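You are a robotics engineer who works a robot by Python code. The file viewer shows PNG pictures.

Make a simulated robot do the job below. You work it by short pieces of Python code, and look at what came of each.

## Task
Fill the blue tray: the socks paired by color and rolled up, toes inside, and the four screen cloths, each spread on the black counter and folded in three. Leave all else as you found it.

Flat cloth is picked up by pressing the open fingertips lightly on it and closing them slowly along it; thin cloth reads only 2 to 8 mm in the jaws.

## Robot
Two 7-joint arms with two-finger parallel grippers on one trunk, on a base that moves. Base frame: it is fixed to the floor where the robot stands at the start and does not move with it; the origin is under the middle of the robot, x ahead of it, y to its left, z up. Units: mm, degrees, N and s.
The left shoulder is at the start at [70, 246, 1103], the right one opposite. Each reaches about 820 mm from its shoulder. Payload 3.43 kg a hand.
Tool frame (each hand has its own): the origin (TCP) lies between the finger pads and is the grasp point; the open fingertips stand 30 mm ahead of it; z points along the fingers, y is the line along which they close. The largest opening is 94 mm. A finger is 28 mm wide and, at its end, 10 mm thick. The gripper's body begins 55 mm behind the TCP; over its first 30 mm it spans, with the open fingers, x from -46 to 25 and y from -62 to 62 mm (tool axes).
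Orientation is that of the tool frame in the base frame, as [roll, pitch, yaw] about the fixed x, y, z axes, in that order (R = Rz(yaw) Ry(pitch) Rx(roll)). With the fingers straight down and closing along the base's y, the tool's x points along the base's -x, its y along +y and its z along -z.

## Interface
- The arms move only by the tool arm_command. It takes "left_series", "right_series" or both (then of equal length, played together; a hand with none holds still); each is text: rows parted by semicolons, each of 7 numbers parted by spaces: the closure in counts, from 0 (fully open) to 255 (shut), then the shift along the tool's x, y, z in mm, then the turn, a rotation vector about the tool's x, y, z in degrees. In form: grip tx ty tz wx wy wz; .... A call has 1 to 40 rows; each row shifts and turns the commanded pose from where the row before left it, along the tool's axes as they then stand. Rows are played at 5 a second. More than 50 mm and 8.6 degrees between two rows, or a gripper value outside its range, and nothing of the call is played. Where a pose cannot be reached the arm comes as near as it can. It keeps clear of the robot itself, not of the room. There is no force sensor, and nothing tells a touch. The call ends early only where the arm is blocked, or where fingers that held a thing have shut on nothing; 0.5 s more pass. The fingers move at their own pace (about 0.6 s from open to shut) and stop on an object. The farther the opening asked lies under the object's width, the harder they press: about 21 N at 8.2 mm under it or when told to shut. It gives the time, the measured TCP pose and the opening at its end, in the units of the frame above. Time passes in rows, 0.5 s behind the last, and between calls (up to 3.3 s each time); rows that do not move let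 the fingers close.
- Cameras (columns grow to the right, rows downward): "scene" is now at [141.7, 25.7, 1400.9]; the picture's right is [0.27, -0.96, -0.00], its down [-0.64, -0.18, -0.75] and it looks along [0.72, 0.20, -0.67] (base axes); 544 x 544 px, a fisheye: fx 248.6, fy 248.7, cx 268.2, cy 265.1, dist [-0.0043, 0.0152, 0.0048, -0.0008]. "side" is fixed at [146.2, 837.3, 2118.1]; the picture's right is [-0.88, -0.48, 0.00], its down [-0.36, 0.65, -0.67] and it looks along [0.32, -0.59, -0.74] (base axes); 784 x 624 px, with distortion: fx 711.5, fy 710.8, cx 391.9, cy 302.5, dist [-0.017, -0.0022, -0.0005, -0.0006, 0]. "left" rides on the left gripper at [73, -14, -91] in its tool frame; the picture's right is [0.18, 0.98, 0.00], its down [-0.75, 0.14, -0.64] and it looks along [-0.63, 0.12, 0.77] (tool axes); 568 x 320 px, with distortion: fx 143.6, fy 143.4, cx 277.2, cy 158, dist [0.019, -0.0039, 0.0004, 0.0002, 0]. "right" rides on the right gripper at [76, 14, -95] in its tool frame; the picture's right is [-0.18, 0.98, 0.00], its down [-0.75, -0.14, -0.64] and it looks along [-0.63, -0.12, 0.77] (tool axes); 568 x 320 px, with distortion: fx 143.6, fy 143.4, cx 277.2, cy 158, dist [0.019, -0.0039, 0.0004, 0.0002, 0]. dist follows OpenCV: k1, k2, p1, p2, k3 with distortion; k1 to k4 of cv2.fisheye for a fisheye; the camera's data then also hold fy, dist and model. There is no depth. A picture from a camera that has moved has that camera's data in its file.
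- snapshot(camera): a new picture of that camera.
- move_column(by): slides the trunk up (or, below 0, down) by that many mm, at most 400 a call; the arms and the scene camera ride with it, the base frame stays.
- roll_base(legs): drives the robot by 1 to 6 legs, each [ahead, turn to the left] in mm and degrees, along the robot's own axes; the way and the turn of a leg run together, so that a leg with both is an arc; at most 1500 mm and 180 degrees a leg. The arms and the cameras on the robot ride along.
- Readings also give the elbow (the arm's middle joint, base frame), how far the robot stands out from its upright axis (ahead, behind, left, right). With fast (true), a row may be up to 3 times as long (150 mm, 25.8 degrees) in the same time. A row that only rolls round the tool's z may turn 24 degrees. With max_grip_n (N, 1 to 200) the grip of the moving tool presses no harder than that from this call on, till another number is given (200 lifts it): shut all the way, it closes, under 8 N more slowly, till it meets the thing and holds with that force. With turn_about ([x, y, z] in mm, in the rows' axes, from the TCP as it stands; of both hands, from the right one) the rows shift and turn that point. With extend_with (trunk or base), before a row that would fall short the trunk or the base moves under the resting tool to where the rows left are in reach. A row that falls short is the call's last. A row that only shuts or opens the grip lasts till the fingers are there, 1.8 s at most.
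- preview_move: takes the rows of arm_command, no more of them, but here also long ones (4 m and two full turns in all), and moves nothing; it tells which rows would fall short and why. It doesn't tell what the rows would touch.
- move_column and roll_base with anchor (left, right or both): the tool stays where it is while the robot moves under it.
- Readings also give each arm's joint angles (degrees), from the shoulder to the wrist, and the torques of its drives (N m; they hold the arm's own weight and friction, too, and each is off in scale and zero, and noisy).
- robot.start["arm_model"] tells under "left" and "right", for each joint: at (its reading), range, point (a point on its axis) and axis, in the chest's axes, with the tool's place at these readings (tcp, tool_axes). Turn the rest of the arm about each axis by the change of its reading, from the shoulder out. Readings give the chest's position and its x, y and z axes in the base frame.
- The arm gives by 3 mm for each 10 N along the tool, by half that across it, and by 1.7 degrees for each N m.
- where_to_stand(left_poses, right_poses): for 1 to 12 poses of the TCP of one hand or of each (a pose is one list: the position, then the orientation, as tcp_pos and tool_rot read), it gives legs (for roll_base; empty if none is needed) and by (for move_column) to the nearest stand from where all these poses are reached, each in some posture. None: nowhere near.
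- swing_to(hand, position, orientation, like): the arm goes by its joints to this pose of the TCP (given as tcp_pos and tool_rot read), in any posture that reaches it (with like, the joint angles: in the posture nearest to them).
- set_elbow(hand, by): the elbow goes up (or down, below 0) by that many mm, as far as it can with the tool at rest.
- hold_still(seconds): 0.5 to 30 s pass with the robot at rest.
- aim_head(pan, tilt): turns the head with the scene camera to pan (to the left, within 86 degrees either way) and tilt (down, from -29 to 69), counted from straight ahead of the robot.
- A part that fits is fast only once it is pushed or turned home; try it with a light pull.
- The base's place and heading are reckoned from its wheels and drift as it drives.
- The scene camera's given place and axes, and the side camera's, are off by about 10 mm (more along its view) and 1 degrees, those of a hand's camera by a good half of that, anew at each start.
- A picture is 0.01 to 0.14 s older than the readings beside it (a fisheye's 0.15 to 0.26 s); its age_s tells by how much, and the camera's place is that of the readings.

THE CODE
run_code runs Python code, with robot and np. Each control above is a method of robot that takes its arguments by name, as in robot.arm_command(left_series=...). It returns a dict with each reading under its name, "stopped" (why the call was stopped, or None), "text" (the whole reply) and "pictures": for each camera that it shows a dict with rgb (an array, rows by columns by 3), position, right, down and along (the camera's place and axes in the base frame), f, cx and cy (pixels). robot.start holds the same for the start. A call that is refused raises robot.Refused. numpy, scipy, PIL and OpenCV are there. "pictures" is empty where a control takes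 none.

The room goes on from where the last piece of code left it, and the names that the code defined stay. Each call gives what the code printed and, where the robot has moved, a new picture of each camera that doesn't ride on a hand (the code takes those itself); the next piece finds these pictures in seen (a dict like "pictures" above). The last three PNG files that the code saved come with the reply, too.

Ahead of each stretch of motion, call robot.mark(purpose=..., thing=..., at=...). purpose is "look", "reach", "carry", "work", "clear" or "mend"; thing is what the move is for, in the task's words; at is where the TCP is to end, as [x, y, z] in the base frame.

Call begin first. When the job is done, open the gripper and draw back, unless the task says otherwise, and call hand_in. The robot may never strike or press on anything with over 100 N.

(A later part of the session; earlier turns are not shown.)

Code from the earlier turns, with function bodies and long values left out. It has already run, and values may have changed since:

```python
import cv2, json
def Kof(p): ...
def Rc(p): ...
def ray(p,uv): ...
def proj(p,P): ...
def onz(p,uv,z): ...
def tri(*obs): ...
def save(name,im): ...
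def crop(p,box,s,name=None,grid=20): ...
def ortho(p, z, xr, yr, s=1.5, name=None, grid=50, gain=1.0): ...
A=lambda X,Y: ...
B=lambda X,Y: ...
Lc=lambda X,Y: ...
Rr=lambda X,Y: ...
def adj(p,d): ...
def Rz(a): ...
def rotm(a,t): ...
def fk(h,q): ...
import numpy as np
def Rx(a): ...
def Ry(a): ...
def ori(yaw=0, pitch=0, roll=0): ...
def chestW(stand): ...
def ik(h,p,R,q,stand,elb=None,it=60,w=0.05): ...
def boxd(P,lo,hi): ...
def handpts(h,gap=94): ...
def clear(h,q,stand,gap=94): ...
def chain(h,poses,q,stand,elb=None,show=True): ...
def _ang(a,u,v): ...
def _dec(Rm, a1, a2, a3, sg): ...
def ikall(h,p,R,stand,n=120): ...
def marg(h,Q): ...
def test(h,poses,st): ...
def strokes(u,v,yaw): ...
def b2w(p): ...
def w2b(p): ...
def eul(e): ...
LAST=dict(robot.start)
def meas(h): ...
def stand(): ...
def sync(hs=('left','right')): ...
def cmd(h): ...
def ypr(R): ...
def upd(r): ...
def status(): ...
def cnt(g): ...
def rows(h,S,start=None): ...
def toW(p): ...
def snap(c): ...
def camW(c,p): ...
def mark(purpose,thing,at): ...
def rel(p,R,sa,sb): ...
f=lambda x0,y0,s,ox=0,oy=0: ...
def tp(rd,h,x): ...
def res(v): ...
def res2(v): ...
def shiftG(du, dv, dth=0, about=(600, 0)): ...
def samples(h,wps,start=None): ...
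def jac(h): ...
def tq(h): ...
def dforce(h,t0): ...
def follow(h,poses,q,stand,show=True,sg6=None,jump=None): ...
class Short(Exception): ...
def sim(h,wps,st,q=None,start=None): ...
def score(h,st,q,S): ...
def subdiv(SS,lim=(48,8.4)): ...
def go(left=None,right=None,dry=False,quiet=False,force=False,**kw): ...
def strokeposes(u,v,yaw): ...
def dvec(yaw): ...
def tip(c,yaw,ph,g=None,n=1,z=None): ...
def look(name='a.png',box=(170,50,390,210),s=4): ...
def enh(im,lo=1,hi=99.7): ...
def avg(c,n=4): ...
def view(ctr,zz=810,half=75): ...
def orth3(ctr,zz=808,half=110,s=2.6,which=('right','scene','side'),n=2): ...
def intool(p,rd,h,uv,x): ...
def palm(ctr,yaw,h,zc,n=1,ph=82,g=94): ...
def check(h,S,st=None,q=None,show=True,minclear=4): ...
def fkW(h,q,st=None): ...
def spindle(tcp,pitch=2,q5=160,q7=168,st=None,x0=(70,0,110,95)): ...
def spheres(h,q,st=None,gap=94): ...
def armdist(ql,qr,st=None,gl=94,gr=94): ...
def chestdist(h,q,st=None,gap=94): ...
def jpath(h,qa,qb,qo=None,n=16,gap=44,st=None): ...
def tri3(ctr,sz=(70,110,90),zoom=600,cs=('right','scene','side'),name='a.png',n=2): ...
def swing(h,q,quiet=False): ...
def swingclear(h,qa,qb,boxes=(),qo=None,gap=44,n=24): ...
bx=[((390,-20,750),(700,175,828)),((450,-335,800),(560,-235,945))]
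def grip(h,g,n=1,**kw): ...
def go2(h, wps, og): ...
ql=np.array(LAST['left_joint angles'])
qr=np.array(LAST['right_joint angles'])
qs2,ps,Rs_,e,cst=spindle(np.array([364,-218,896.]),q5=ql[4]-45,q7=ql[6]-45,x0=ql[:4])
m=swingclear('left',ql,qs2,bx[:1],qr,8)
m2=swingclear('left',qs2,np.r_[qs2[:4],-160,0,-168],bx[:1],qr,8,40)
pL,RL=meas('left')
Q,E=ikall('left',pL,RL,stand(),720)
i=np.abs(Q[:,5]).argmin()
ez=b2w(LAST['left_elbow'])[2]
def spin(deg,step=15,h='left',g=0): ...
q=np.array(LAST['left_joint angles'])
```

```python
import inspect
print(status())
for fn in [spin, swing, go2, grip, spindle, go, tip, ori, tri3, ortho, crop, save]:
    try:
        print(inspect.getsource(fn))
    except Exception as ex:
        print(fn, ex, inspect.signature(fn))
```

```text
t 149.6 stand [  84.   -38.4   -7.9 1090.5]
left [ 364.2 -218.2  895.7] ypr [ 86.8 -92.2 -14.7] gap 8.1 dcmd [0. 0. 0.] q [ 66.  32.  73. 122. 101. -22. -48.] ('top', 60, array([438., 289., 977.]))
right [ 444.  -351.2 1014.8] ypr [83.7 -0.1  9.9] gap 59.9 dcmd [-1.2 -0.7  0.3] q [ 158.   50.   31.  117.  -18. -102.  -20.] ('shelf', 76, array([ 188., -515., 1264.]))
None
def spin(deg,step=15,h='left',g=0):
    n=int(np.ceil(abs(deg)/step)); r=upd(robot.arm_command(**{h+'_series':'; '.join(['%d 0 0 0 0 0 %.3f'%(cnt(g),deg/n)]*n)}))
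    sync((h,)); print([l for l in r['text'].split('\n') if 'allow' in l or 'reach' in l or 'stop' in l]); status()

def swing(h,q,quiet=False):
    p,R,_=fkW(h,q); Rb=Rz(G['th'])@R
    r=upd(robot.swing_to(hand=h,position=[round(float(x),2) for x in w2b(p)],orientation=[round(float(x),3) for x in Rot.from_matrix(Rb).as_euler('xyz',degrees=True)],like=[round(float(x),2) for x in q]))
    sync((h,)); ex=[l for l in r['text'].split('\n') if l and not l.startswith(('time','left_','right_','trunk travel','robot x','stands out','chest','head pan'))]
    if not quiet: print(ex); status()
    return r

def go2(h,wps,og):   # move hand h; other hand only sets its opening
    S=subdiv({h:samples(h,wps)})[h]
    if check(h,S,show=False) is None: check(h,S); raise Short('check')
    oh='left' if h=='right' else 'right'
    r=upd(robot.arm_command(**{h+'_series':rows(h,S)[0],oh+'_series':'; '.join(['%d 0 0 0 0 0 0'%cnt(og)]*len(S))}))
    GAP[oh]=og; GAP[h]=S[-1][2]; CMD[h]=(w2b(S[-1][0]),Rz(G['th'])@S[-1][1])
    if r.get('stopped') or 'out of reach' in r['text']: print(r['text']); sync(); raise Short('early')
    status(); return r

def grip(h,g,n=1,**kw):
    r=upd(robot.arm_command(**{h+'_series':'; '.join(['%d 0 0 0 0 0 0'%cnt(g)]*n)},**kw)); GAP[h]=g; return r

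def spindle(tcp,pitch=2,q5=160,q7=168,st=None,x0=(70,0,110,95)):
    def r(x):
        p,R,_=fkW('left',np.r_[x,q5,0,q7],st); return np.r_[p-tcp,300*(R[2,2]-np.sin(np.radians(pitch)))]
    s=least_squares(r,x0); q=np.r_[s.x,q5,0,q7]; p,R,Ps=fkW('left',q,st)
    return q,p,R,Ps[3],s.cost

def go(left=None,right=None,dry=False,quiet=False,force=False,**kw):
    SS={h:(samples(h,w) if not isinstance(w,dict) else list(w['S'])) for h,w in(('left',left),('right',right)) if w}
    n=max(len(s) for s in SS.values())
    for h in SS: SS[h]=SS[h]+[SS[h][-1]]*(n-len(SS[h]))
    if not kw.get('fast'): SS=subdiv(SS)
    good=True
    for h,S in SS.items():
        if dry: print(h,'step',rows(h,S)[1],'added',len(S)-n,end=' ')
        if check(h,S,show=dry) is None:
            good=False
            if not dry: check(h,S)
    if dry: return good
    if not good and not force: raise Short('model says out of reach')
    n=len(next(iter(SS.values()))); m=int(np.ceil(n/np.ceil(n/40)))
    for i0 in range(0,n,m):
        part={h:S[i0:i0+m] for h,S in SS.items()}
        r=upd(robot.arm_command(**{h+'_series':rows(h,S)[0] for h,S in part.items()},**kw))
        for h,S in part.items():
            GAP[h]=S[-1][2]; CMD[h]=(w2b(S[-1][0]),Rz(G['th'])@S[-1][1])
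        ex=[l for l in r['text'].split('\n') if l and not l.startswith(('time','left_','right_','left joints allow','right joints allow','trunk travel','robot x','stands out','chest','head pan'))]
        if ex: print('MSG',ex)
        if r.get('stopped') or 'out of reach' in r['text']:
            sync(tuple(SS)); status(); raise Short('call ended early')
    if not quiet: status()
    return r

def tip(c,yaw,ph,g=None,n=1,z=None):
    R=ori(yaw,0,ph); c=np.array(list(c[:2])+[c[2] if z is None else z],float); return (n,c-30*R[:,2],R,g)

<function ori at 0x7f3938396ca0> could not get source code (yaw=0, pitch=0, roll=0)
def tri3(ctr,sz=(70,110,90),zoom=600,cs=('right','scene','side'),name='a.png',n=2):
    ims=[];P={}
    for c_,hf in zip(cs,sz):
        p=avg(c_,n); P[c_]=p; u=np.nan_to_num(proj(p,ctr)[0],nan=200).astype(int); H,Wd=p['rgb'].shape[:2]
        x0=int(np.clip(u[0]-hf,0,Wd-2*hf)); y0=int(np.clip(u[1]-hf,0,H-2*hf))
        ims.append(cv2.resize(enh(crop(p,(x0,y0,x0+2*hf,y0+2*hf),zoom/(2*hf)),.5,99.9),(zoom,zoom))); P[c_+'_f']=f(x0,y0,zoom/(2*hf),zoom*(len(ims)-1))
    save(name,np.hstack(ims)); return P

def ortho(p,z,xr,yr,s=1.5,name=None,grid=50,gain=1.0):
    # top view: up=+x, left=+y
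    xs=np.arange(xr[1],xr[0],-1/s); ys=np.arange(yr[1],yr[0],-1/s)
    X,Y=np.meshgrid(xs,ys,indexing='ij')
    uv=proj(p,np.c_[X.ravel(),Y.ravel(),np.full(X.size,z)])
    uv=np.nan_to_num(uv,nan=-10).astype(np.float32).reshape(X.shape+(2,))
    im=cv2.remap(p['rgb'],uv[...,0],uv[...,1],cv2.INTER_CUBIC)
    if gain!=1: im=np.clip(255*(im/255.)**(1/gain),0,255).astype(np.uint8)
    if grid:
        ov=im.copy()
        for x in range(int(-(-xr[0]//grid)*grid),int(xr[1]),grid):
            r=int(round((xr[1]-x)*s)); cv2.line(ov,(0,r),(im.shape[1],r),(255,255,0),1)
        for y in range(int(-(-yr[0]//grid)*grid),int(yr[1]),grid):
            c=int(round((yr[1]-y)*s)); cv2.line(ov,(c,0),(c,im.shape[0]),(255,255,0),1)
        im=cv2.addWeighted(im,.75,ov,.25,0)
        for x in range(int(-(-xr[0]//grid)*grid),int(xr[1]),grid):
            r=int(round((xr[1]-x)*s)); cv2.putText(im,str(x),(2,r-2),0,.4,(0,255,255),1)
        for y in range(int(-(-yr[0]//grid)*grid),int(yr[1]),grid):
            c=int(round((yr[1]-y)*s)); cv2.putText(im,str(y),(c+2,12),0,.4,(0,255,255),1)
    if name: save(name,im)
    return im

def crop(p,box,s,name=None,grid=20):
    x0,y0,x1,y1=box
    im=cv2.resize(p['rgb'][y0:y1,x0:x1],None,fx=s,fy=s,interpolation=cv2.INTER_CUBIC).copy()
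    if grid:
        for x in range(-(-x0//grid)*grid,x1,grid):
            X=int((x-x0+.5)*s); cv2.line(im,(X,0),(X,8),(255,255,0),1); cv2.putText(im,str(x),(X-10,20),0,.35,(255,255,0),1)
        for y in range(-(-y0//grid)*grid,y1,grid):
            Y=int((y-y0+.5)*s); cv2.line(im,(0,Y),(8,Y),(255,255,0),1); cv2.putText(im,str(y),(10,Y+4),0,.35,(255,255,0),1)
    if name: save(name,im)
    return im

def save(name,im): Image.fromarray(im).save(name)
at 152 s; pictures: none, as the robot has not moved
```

```python
P=tri3(np.array([375,-240,880.]),sz=(110,110,110),zoom=600,cs=('right','scene','side'))
ps=snap('scene'); pd=snap('side'); pl=snap('left')
save('b.png',np.hstack([cv2.resize(ps['rgb'],(816,816)),cv2.resize(pd['rgb'],(1025,816))]))
save('c.png',cv2.resize(enh(pl['rgb'],.5,99.9),None,fx=2,fy=2,interpolation=cv2.INTER_CUBIC))
print(LAST['text'])
```

```text
time: 149.6
left_tcp_pos: [413.5, -108.3, 895.7]
left_tool_rot: [-81.8, -75.1, -175.4]
left_finger_gap: 8.1
left_joint angles: [66.1, 31.5, 73.0, 122.1, 101.0, -21.5, -47.7]
left_joint torques: [10.45, -0.13, 8.48, 3.99, -0.08, -0.61, -0.17]
left_elbow: [342.0, 400.0, 977.0]
right_tcp_pos: [527.4, -213.7, 1014.8]
right_tool_rot: [170.1, -0.1, -80.0]
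right_finger_gap: 59.9
right_joint angles: [157.5, 50.0, 31.2, 116.8, -17.9, -101.6, -19.8]
right_joint torques: [9.67, -4.7, 8.01, -4.98, 0.14, -0.13, 0.06]
right_elbow: [328.0, -442.9, 1264.0]
left joints allow a turn about the tool's z of: [170.0, -300.0]
trunk travel left (down, up): [-670.0, 170.0]
robot x, y, heading: [94.5, -10.8, 8.4]
stands out: [490.0, 270.0, 440.0, 540.0]
chest position: [94.2, -14.1, 1090.5]
chest axes: [[0.9895, 0.1447, -0.0002], [-0.1447, 0.9895, 0.0001], [0.0002, 0.0, 1.0]]
head pan, tilt: [0.0, 48.0]
at 159 s; pictures: a.png, b.png, c.png
```

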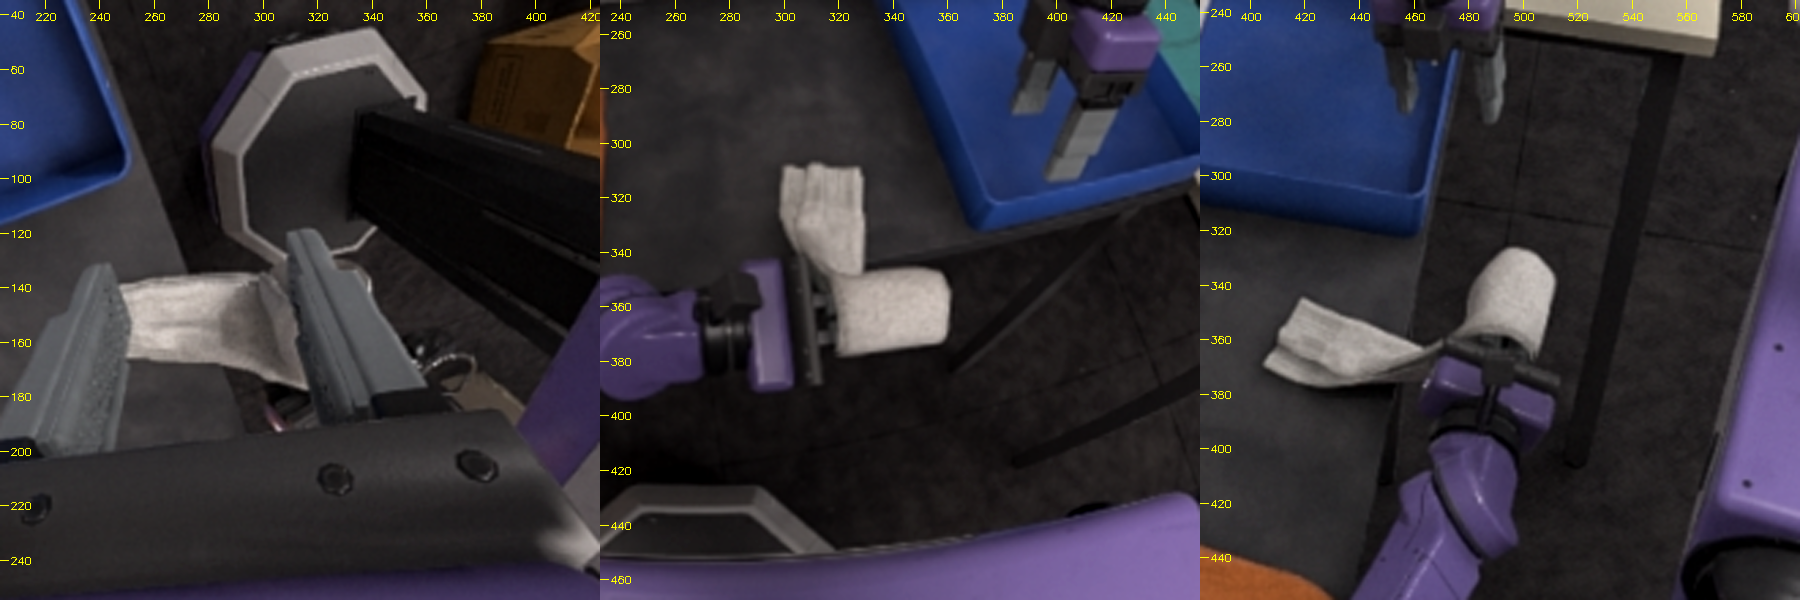

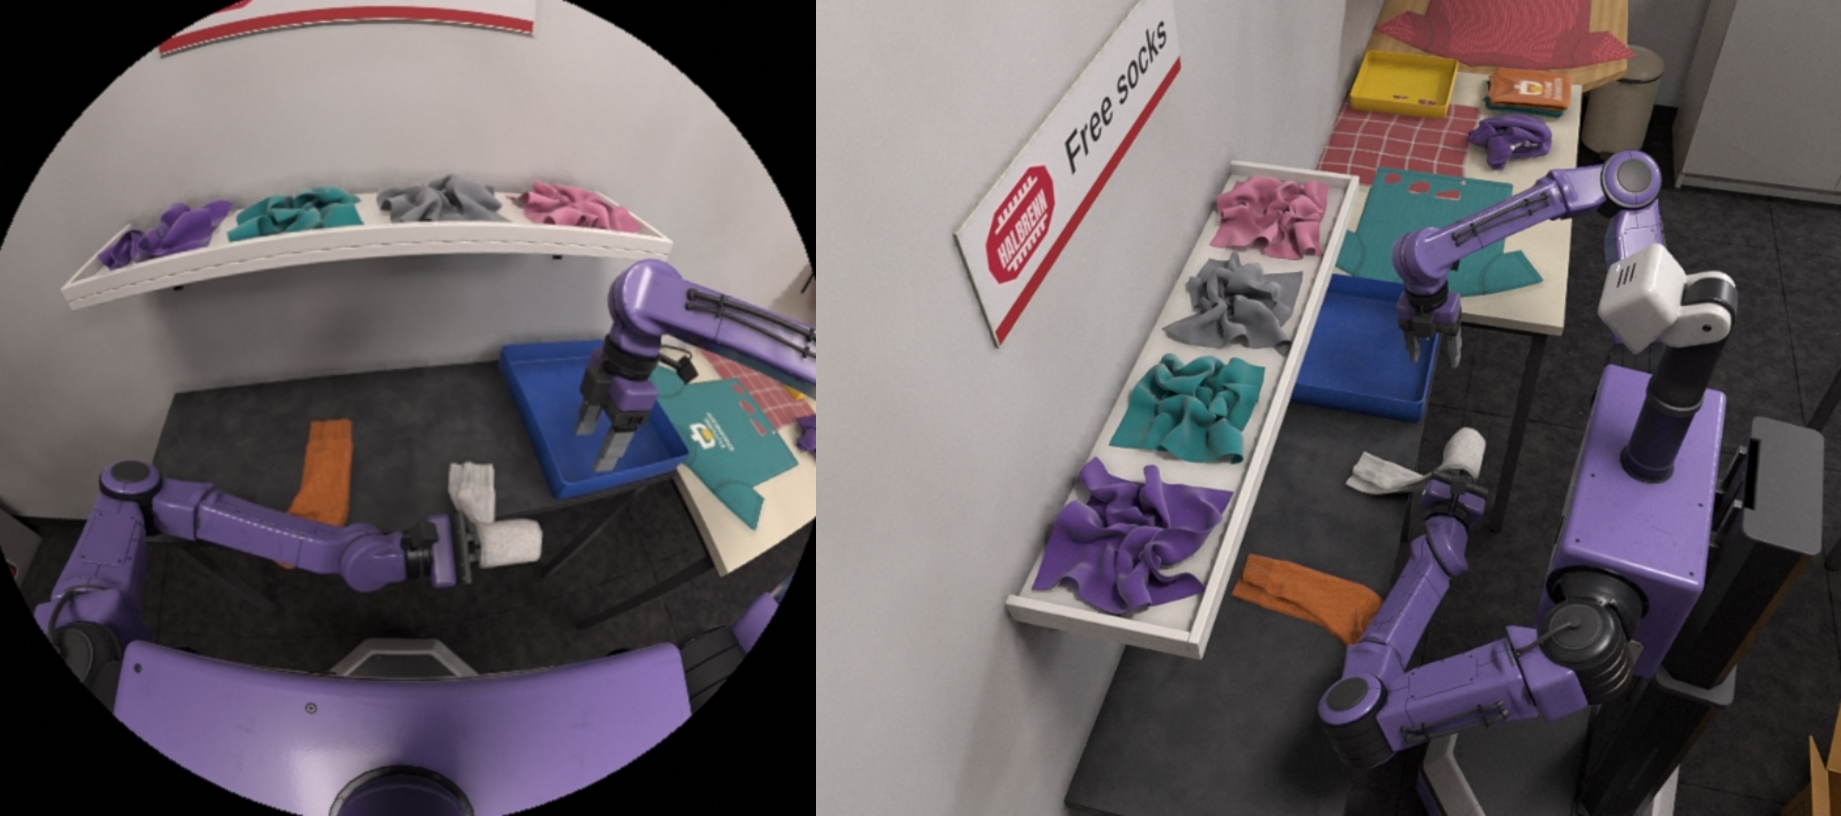

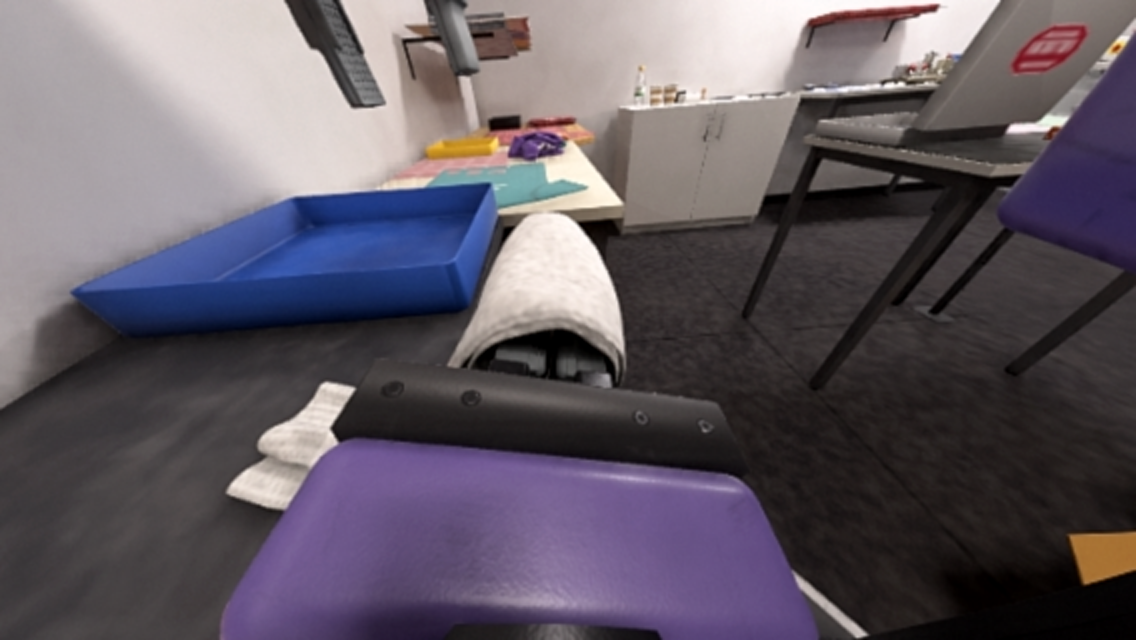

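```python
mark('work','white socks',[364,-203,896])
rws=['%d 0 0 -6 0 0 10'%cnt(0),'%d 0 0 -6 0 0 15'%cnt(0),'%d 0 0 -4 0 0 15'%cnt(0)]+['%d 0 0 0 0 0 15'%cnt(0)]*4
r=upd(robot.arm_command(left_series='; '.join(rws))); sync(('left',)); print([l for l in r['text'].split('\n') if 'allow' in l or 'reach' in l or 'stop' in l]); status()
P=tri3(np.array([375,-230,880.]),sz=(110,70,70),zoom=600,cs=('right','scene','side'))
pl=snap('left'); save('c.png',cv2.resize(enh(pl['rgb'],.5,99.9),None,fx=2,fy=2,interpolation=cv2.INTER_CUBIC))
```

```text
Traceback (most recent call last):
  File "code83", line 4, in <module>
    r=upd(robot.arm_command(left_series='; '.join(rws))); sync(('left',)); print([l for l in r['text'].split('\n') if 'allow' in l or 'reach' in l or 'stop' in l]); status()
          ~~~~~~~~~~~~~~~~~^^^^^^^^^^^^^^^^^^^^^^^^^^^^
Refused: row 1 steps farther than a row can; nothing moved
at 159 s; pictures: scene, side
```

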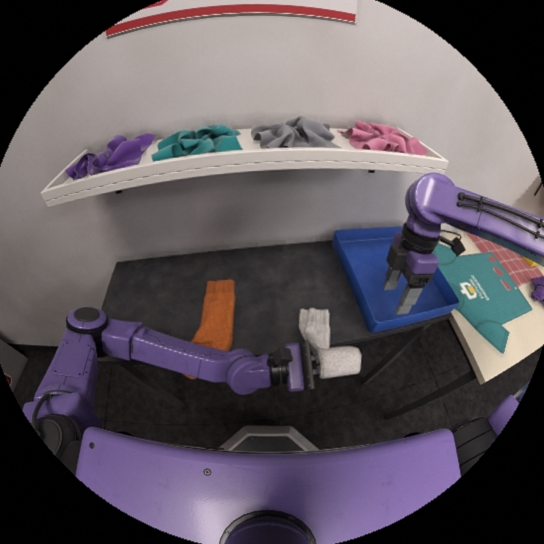

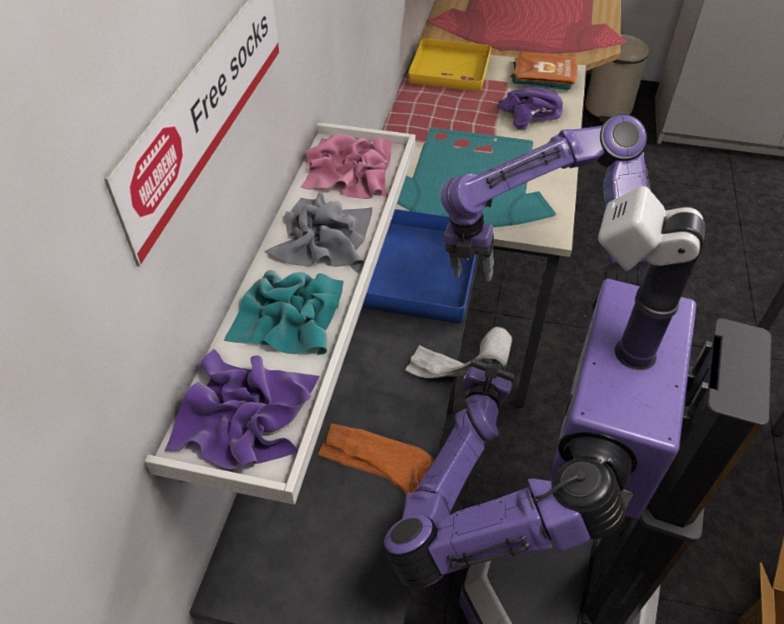

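```python
rws=['%d 0 0 -8 0 0 8.4'%cnt(0)]*2+['%d 0 0 0 0 0 14'%cnt(0)]*6
r=upd(robot.arm_command(left_series='; '.join(rws))); sync(('left',)); print([l for l in r['text'].split('\n') if 'allow' in l or 'reach' in l or 'stop' in l]); status()
P=tri3(np.array([375,-230,880.]),sz=(110,70,70),zoom=600,cs=('right','scene','side'))
pl=snap('left'); save('c.png',cv2.resize(enh(pl['rgb'],.5,99.9),None,fx=2,fy=2,interpolation=cv2.INTER_CUBIC))
```

```text
["left joints allow a turn about the tool's z of: [70.0, -320.0]"]
t 165.2 stand [  84.   -38.4   -7.9 1090.5]
left [ 365.2 -202.3  895.8] ypr [-97.5  94.2 -64.3] gap 8.1 dcmd [0. 0. 0.] q [  79.   30.   61.  124.  106.  -33. -141.] ('top', 59, array([ 457.,  284., 1026.]))
right [ 444.  -351.3 1014.8] ypr [83.7 -0.1  9.9] gap 59.9 dcmd [-1.2 -0.8  0.3] q [ 158.   50.   31.  117.  -18. -102.  -20.] ('shelf', 76, array([ 188., -515., 1264.]))
at 168 s; pictures: scene, side, a.png, c.png
```

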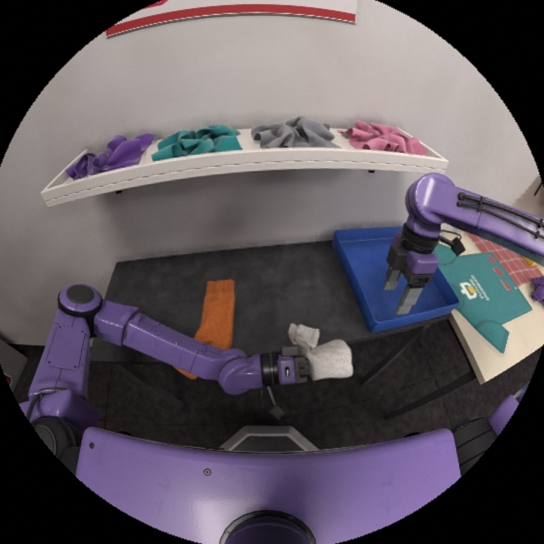

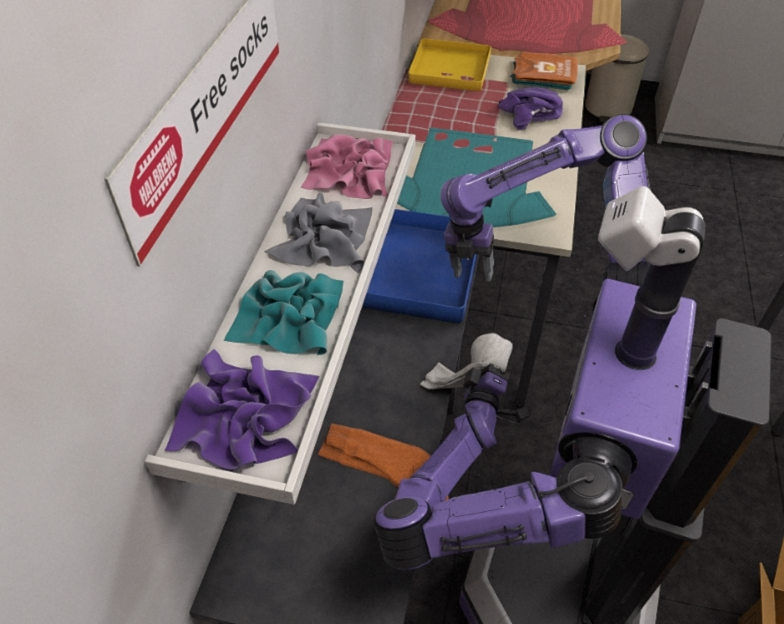

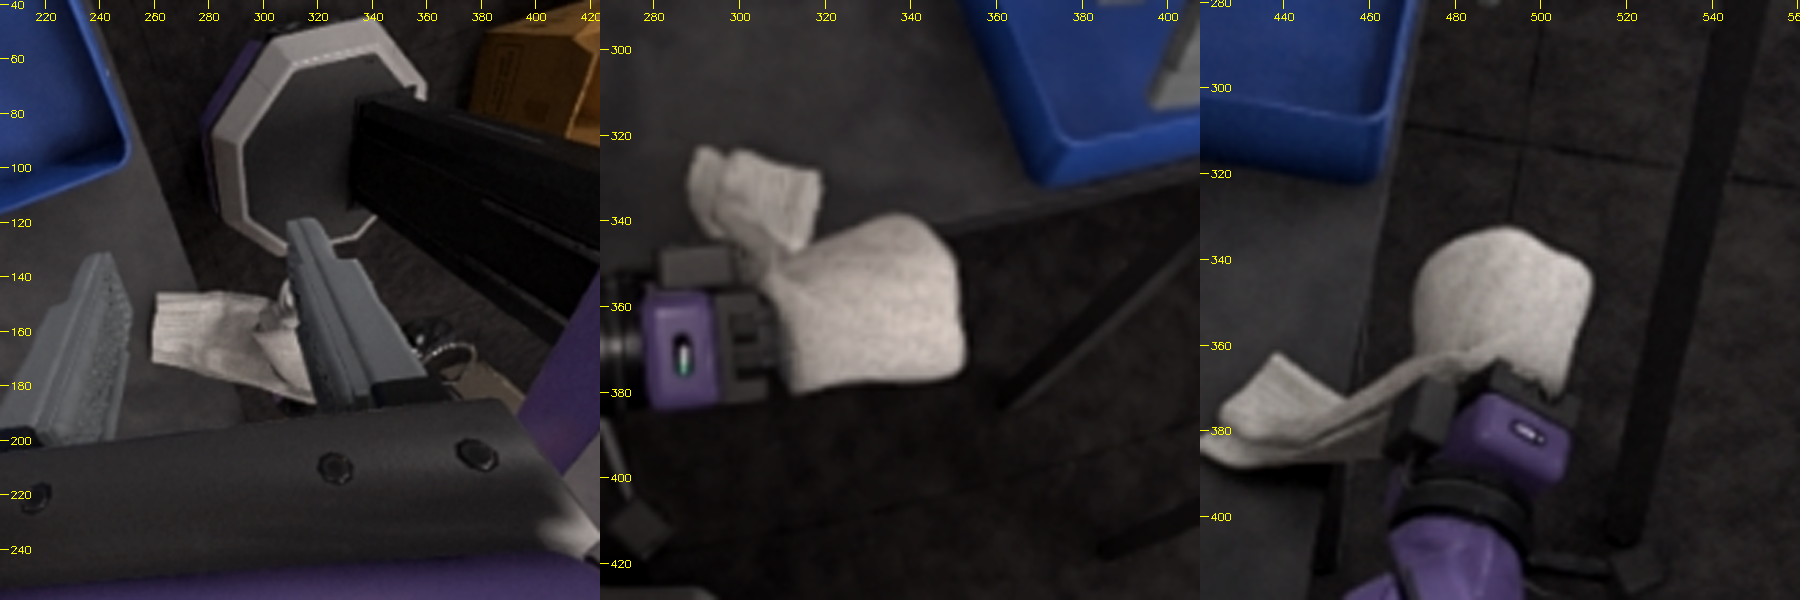

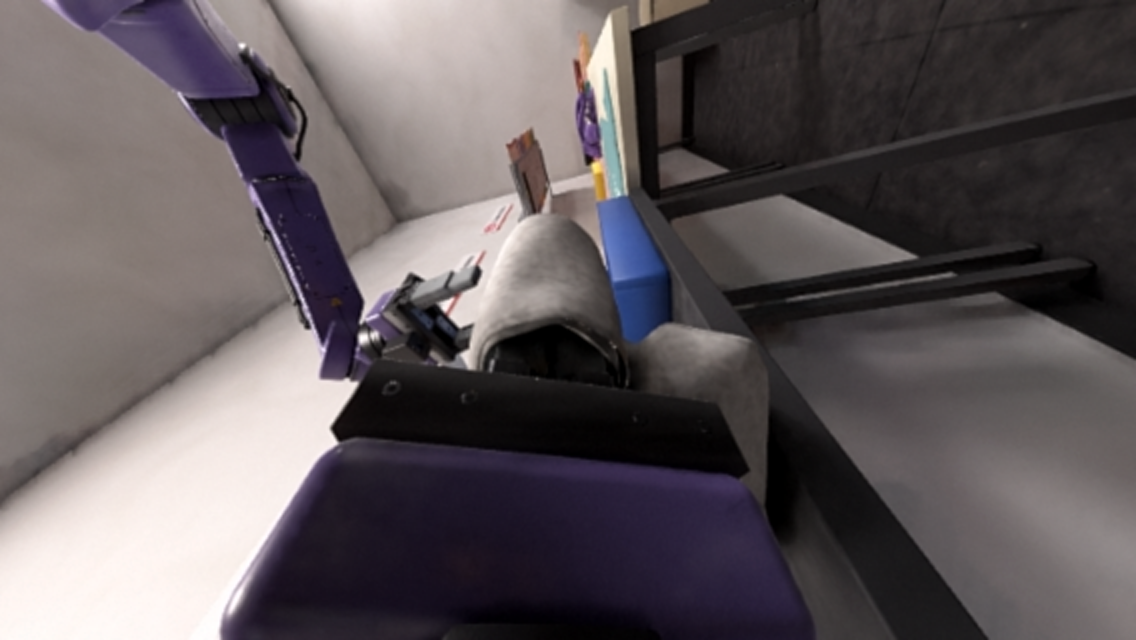

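```python
pr=avg('right',3); ps=avg('scene',3); pd=avg('side',3); pl=avg('left',2)
ims=[ortho(p,803,(400,600),(-300,-100),3,None,25,1.2) for p in (pr,ps,pd)]
save('a.png',np.hstack(ims))
save('b.png',np.hstack([cv2.resize(enh(crop(pr,(240,110,360,230),6),.5,99.9),(720,720)),cv2.resize(enh(crop(pd,(410,315,530,435),6),.5,99.9),(720,720))]))
print(meas('left'))
```

```text
(array([ 365.1523078 , -202.32252224,  895.8       ]), array([[-0.90071707,  0.42955317, -0.06475201],
       [ 0.04484035, -0.05632714, -0.99740493],
       [-0.43208575, -0.90128315,  0.0314735 ]]))
at 168 s; pictures: a.png, b.png
```

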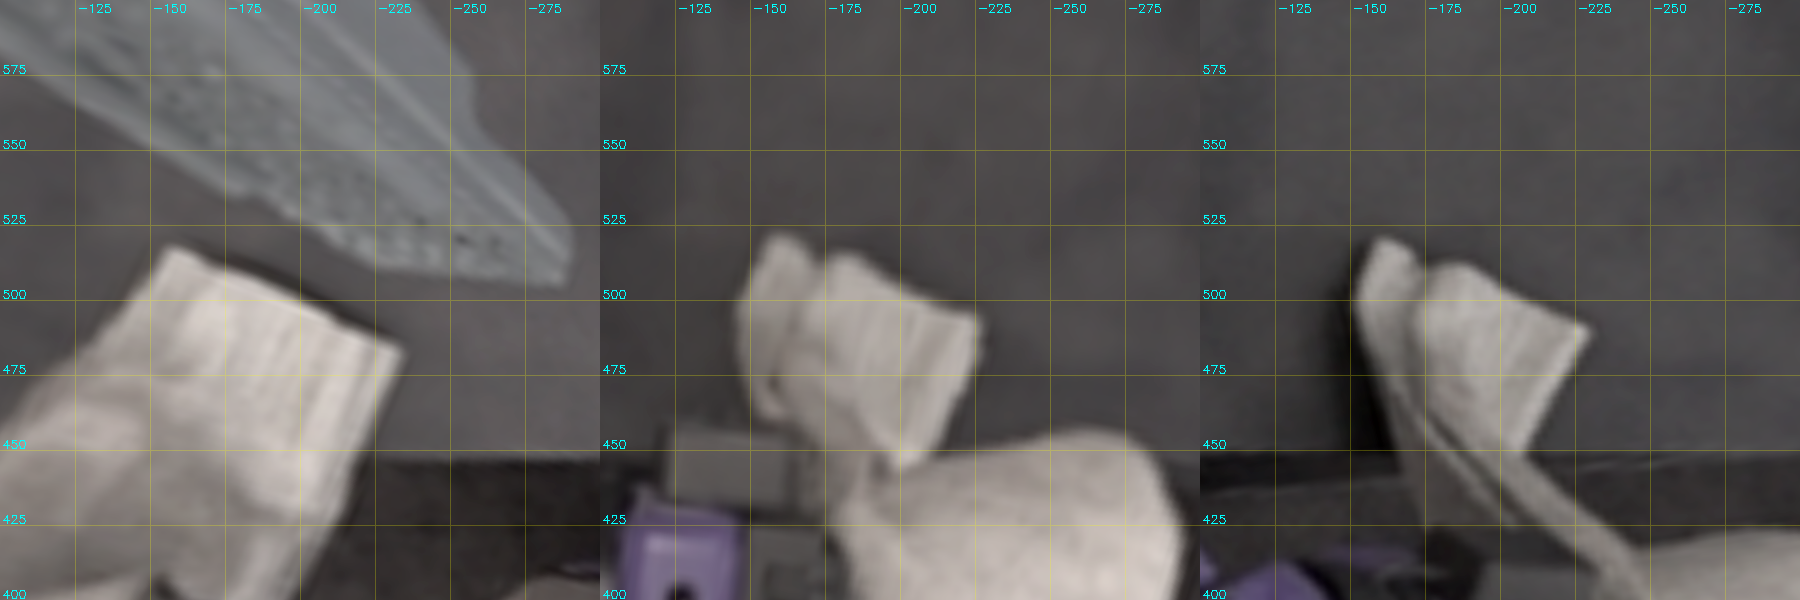

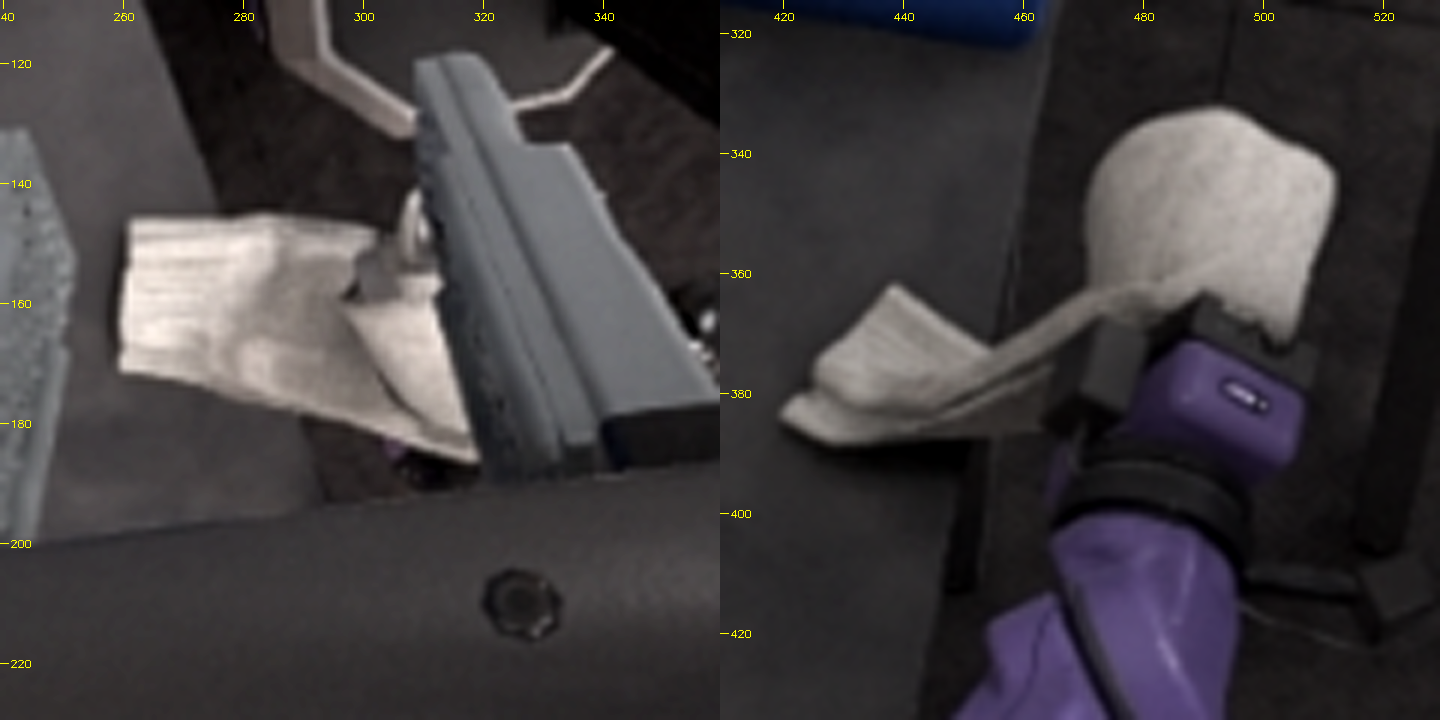

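```python
mark('reach','white socks cuff',[478,-200,832])
wps=[tip([478,-290],76,5,45,n=3,z=945),tip([487,-212],67,0,33,n=4,z=868)]
print(go(right=wps,dry=True))
go2('right',wps,0)
pr=avg('right',3); ps=avg('scene',2); pd=avg('side',2)
ims=[ortho(p,803,(400,600),(-300,-100),3,None,25,1.2) for p in (pr,ps,pd)]
save('a.png',np.hstack(ims))
save('b.png',cv2.resize(enh(pr['rgb'],.5,99.9),None,fx=3,fy=3,interpolation=cv2.INTER_CUBIC))
```

```text
right step [32.9  3.1] added 0 right rows 7 bad [] clear (('shelf', 57), 2) margin 16.0 J1 maxdq 7.0 qend [138.  25.  40. 118. -39. -62.   4.] elb [ 303. -422. 1275.]
True
t 170.2 stand [  83.9  -38.4   -7.9 1090.3]
left [ 365.  -202.   895.5] ypr [-97.5  94.2 -64.3] gap 8.1 dcmd [-0.1  0.3 -0.3] q [  79.   30.   61.  124.  106.  -33. -141.] ('top', 59, array([ 457.,  284., 1026.]))
right [ 486.  -212.7  898.2] ypr [66.9 -0.2 -0. ] gap 32.9 dcmd [-1.  -0.7  0.2] q [138.  24.  39. 118. -39. -62.   3.] ('shelf', 97, array([ 302., -419., 1278.]))
at 170 s; pictures: scene, side, a.png, b.png
```

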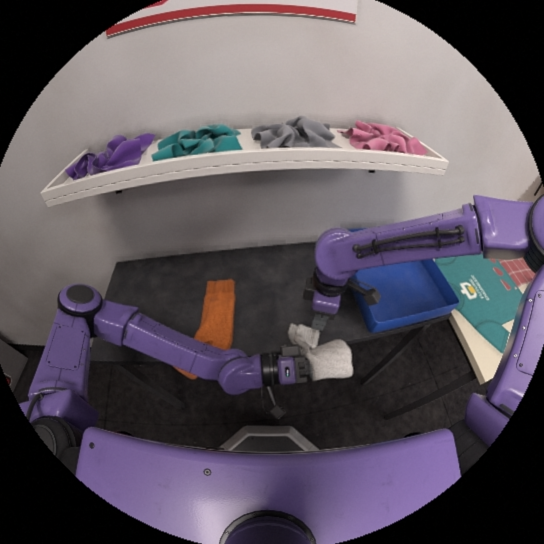

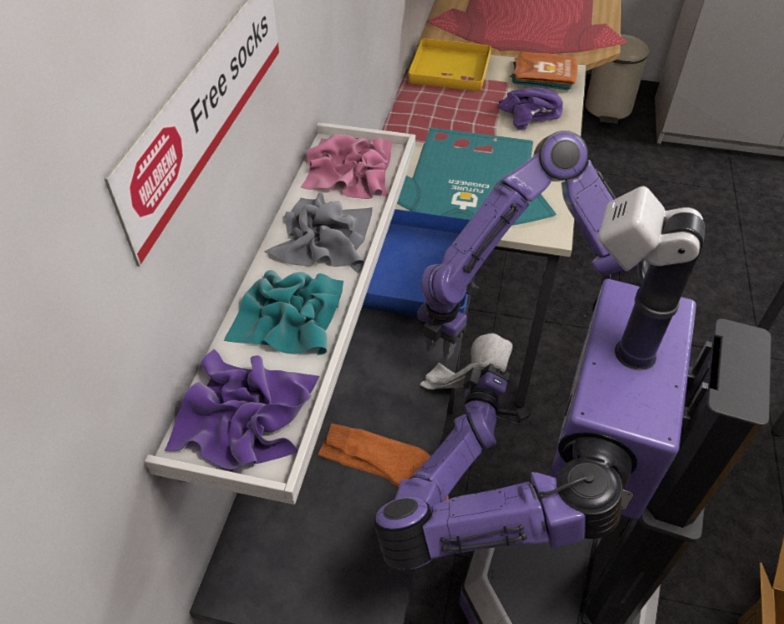

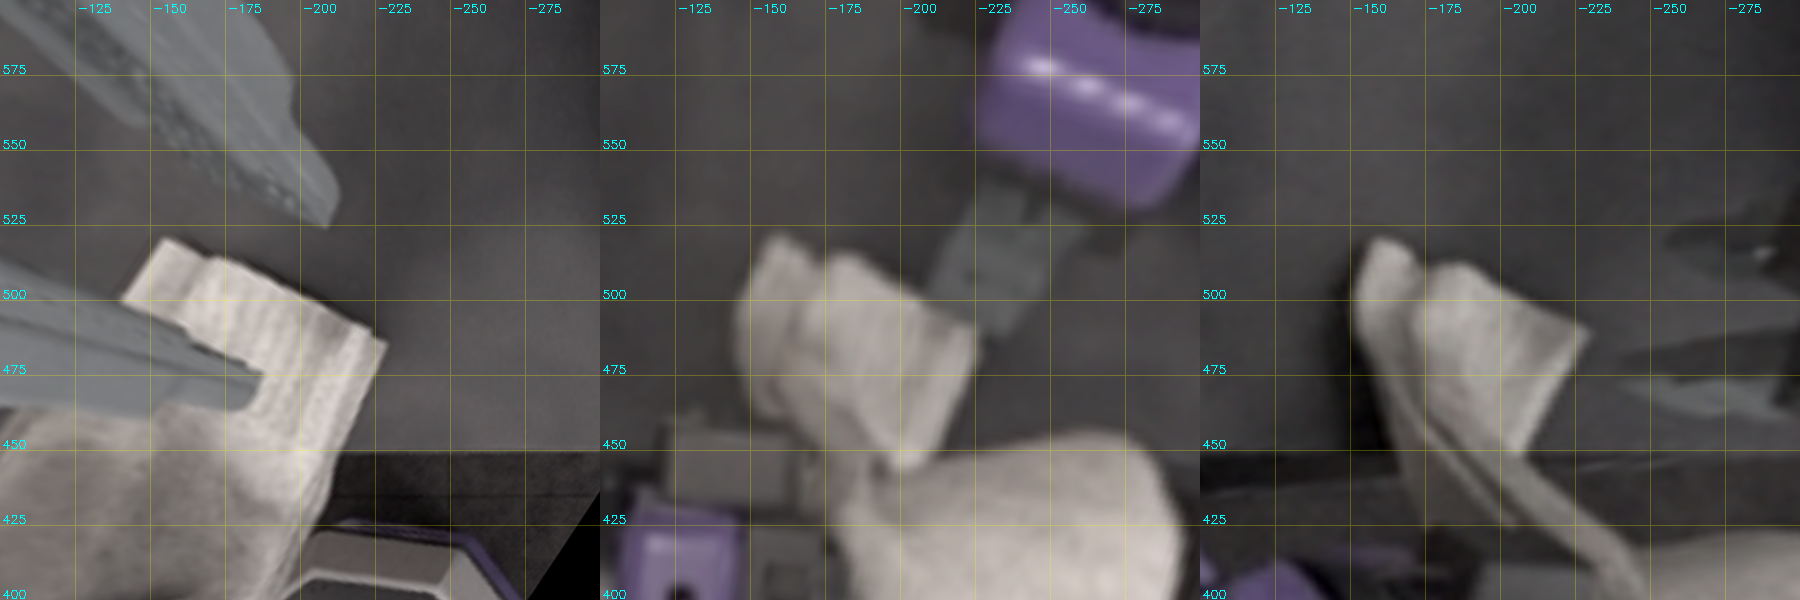

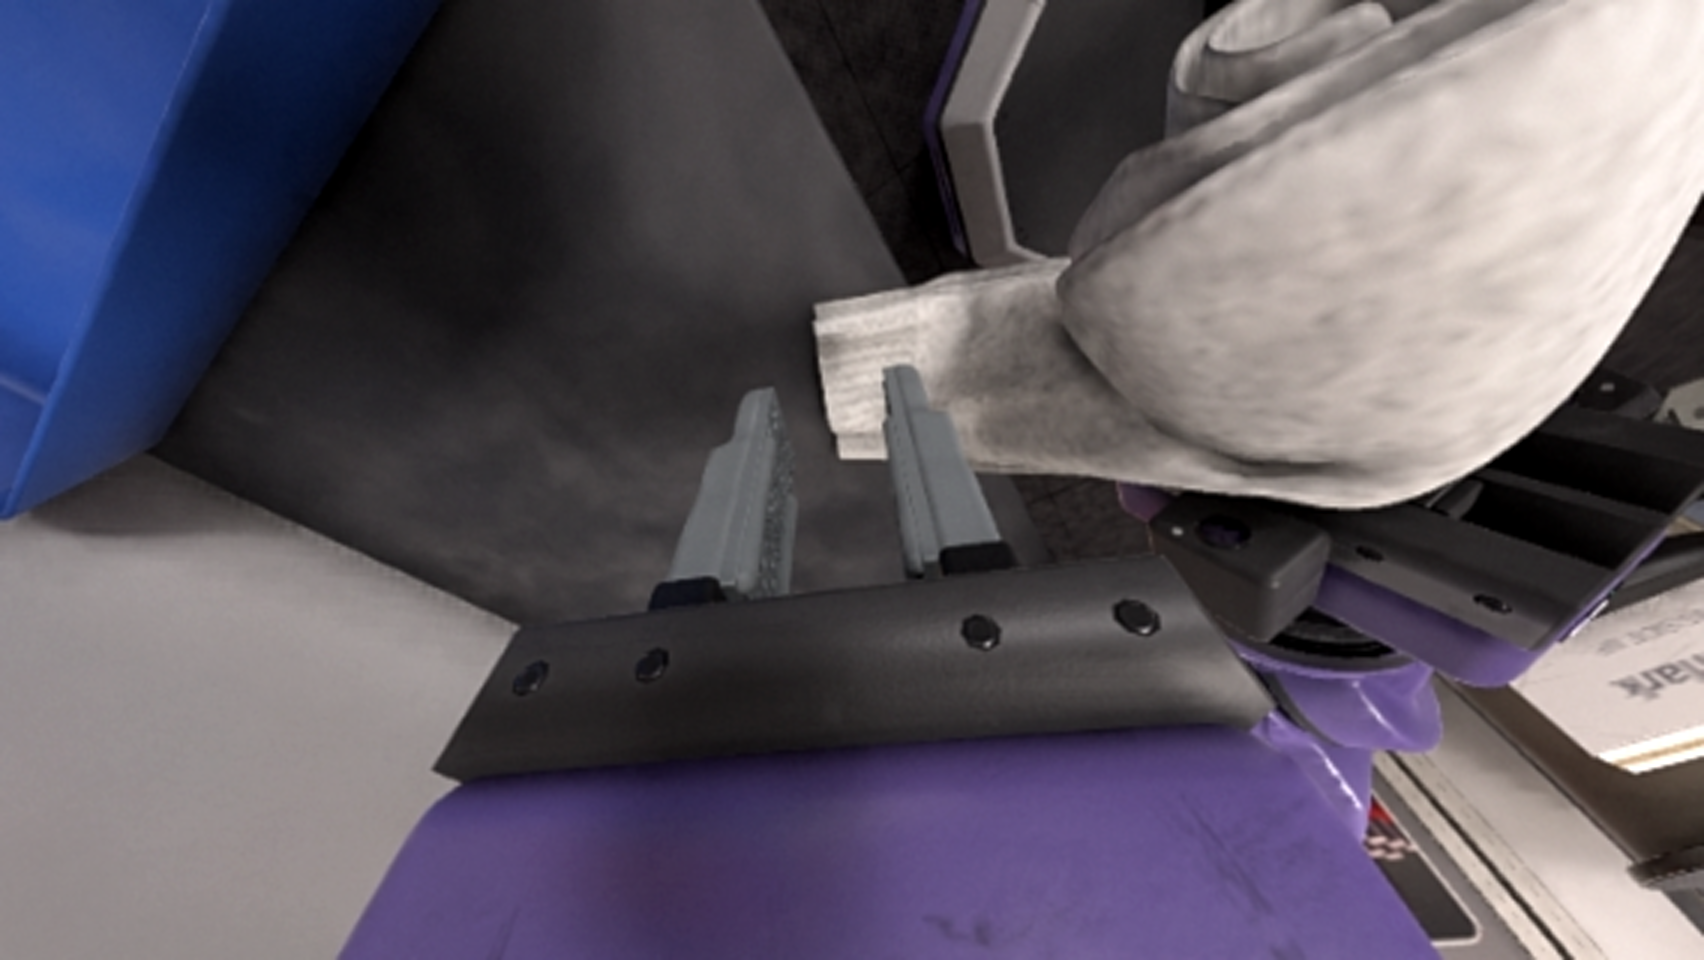

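```python
c0=[479.5,-196]
wps=[tip(c0,66,0,33,n=2,z=825),tip(c0,66,0,33,n=2,z=804),tip(c0,66,0,33,n=1,z=801.6),tip(c0,66,0,33,n=1,z=801.4),tip(c0,66,0,12,n=5,z=802.4),tip(c0,66,0,0,n=3,z=803.0),tip(c0,66,0,0,n=2,z=804)]
print(go(right=wps,dry=True))
go2('right',wps,0)
pr=avg('right',2)
save('b.png',cv2.resize(enh(pr['rgb'],.5,99.9),None,fx=3,fy=3,interpolation=cv2.INTER_CUBIC))
print(LAST['right_finger_gap'])
```

```text
right step [23.6  0.5] added 0 right rows 16 bad [] clear (('top', 86), 5) margin 26.0 J4 maxdq 4.0 qend [131.  17.  36. 117. -48. -51.   7.] elb [ 336. -392. 1256.]
True
t 175.2 stand [  83.8  -38.3   -7.9 1090.4]
left [ 364.9 -202.   895.6] ypr [-97.5  94.2 -64.3] gap 8.1 dcmd [-0.2  0.3 -0.2] q [  79.   30.   61.  124.  106.  -33. -140.] ('top', 59, array([ 457.,  284., 1026.]))
right [ 479.1 -196.6  835.3] ypr [65.6 -0.   0.2] gap 7.6 dcmd [-0.4 -0.6  1.3] q [131.  18.  37. 117. -48. -51.   8.] ('top', 90, array([ 336., -394., 1256.]))
7.6
at 176 s; pictures: scene, side, b.png
```

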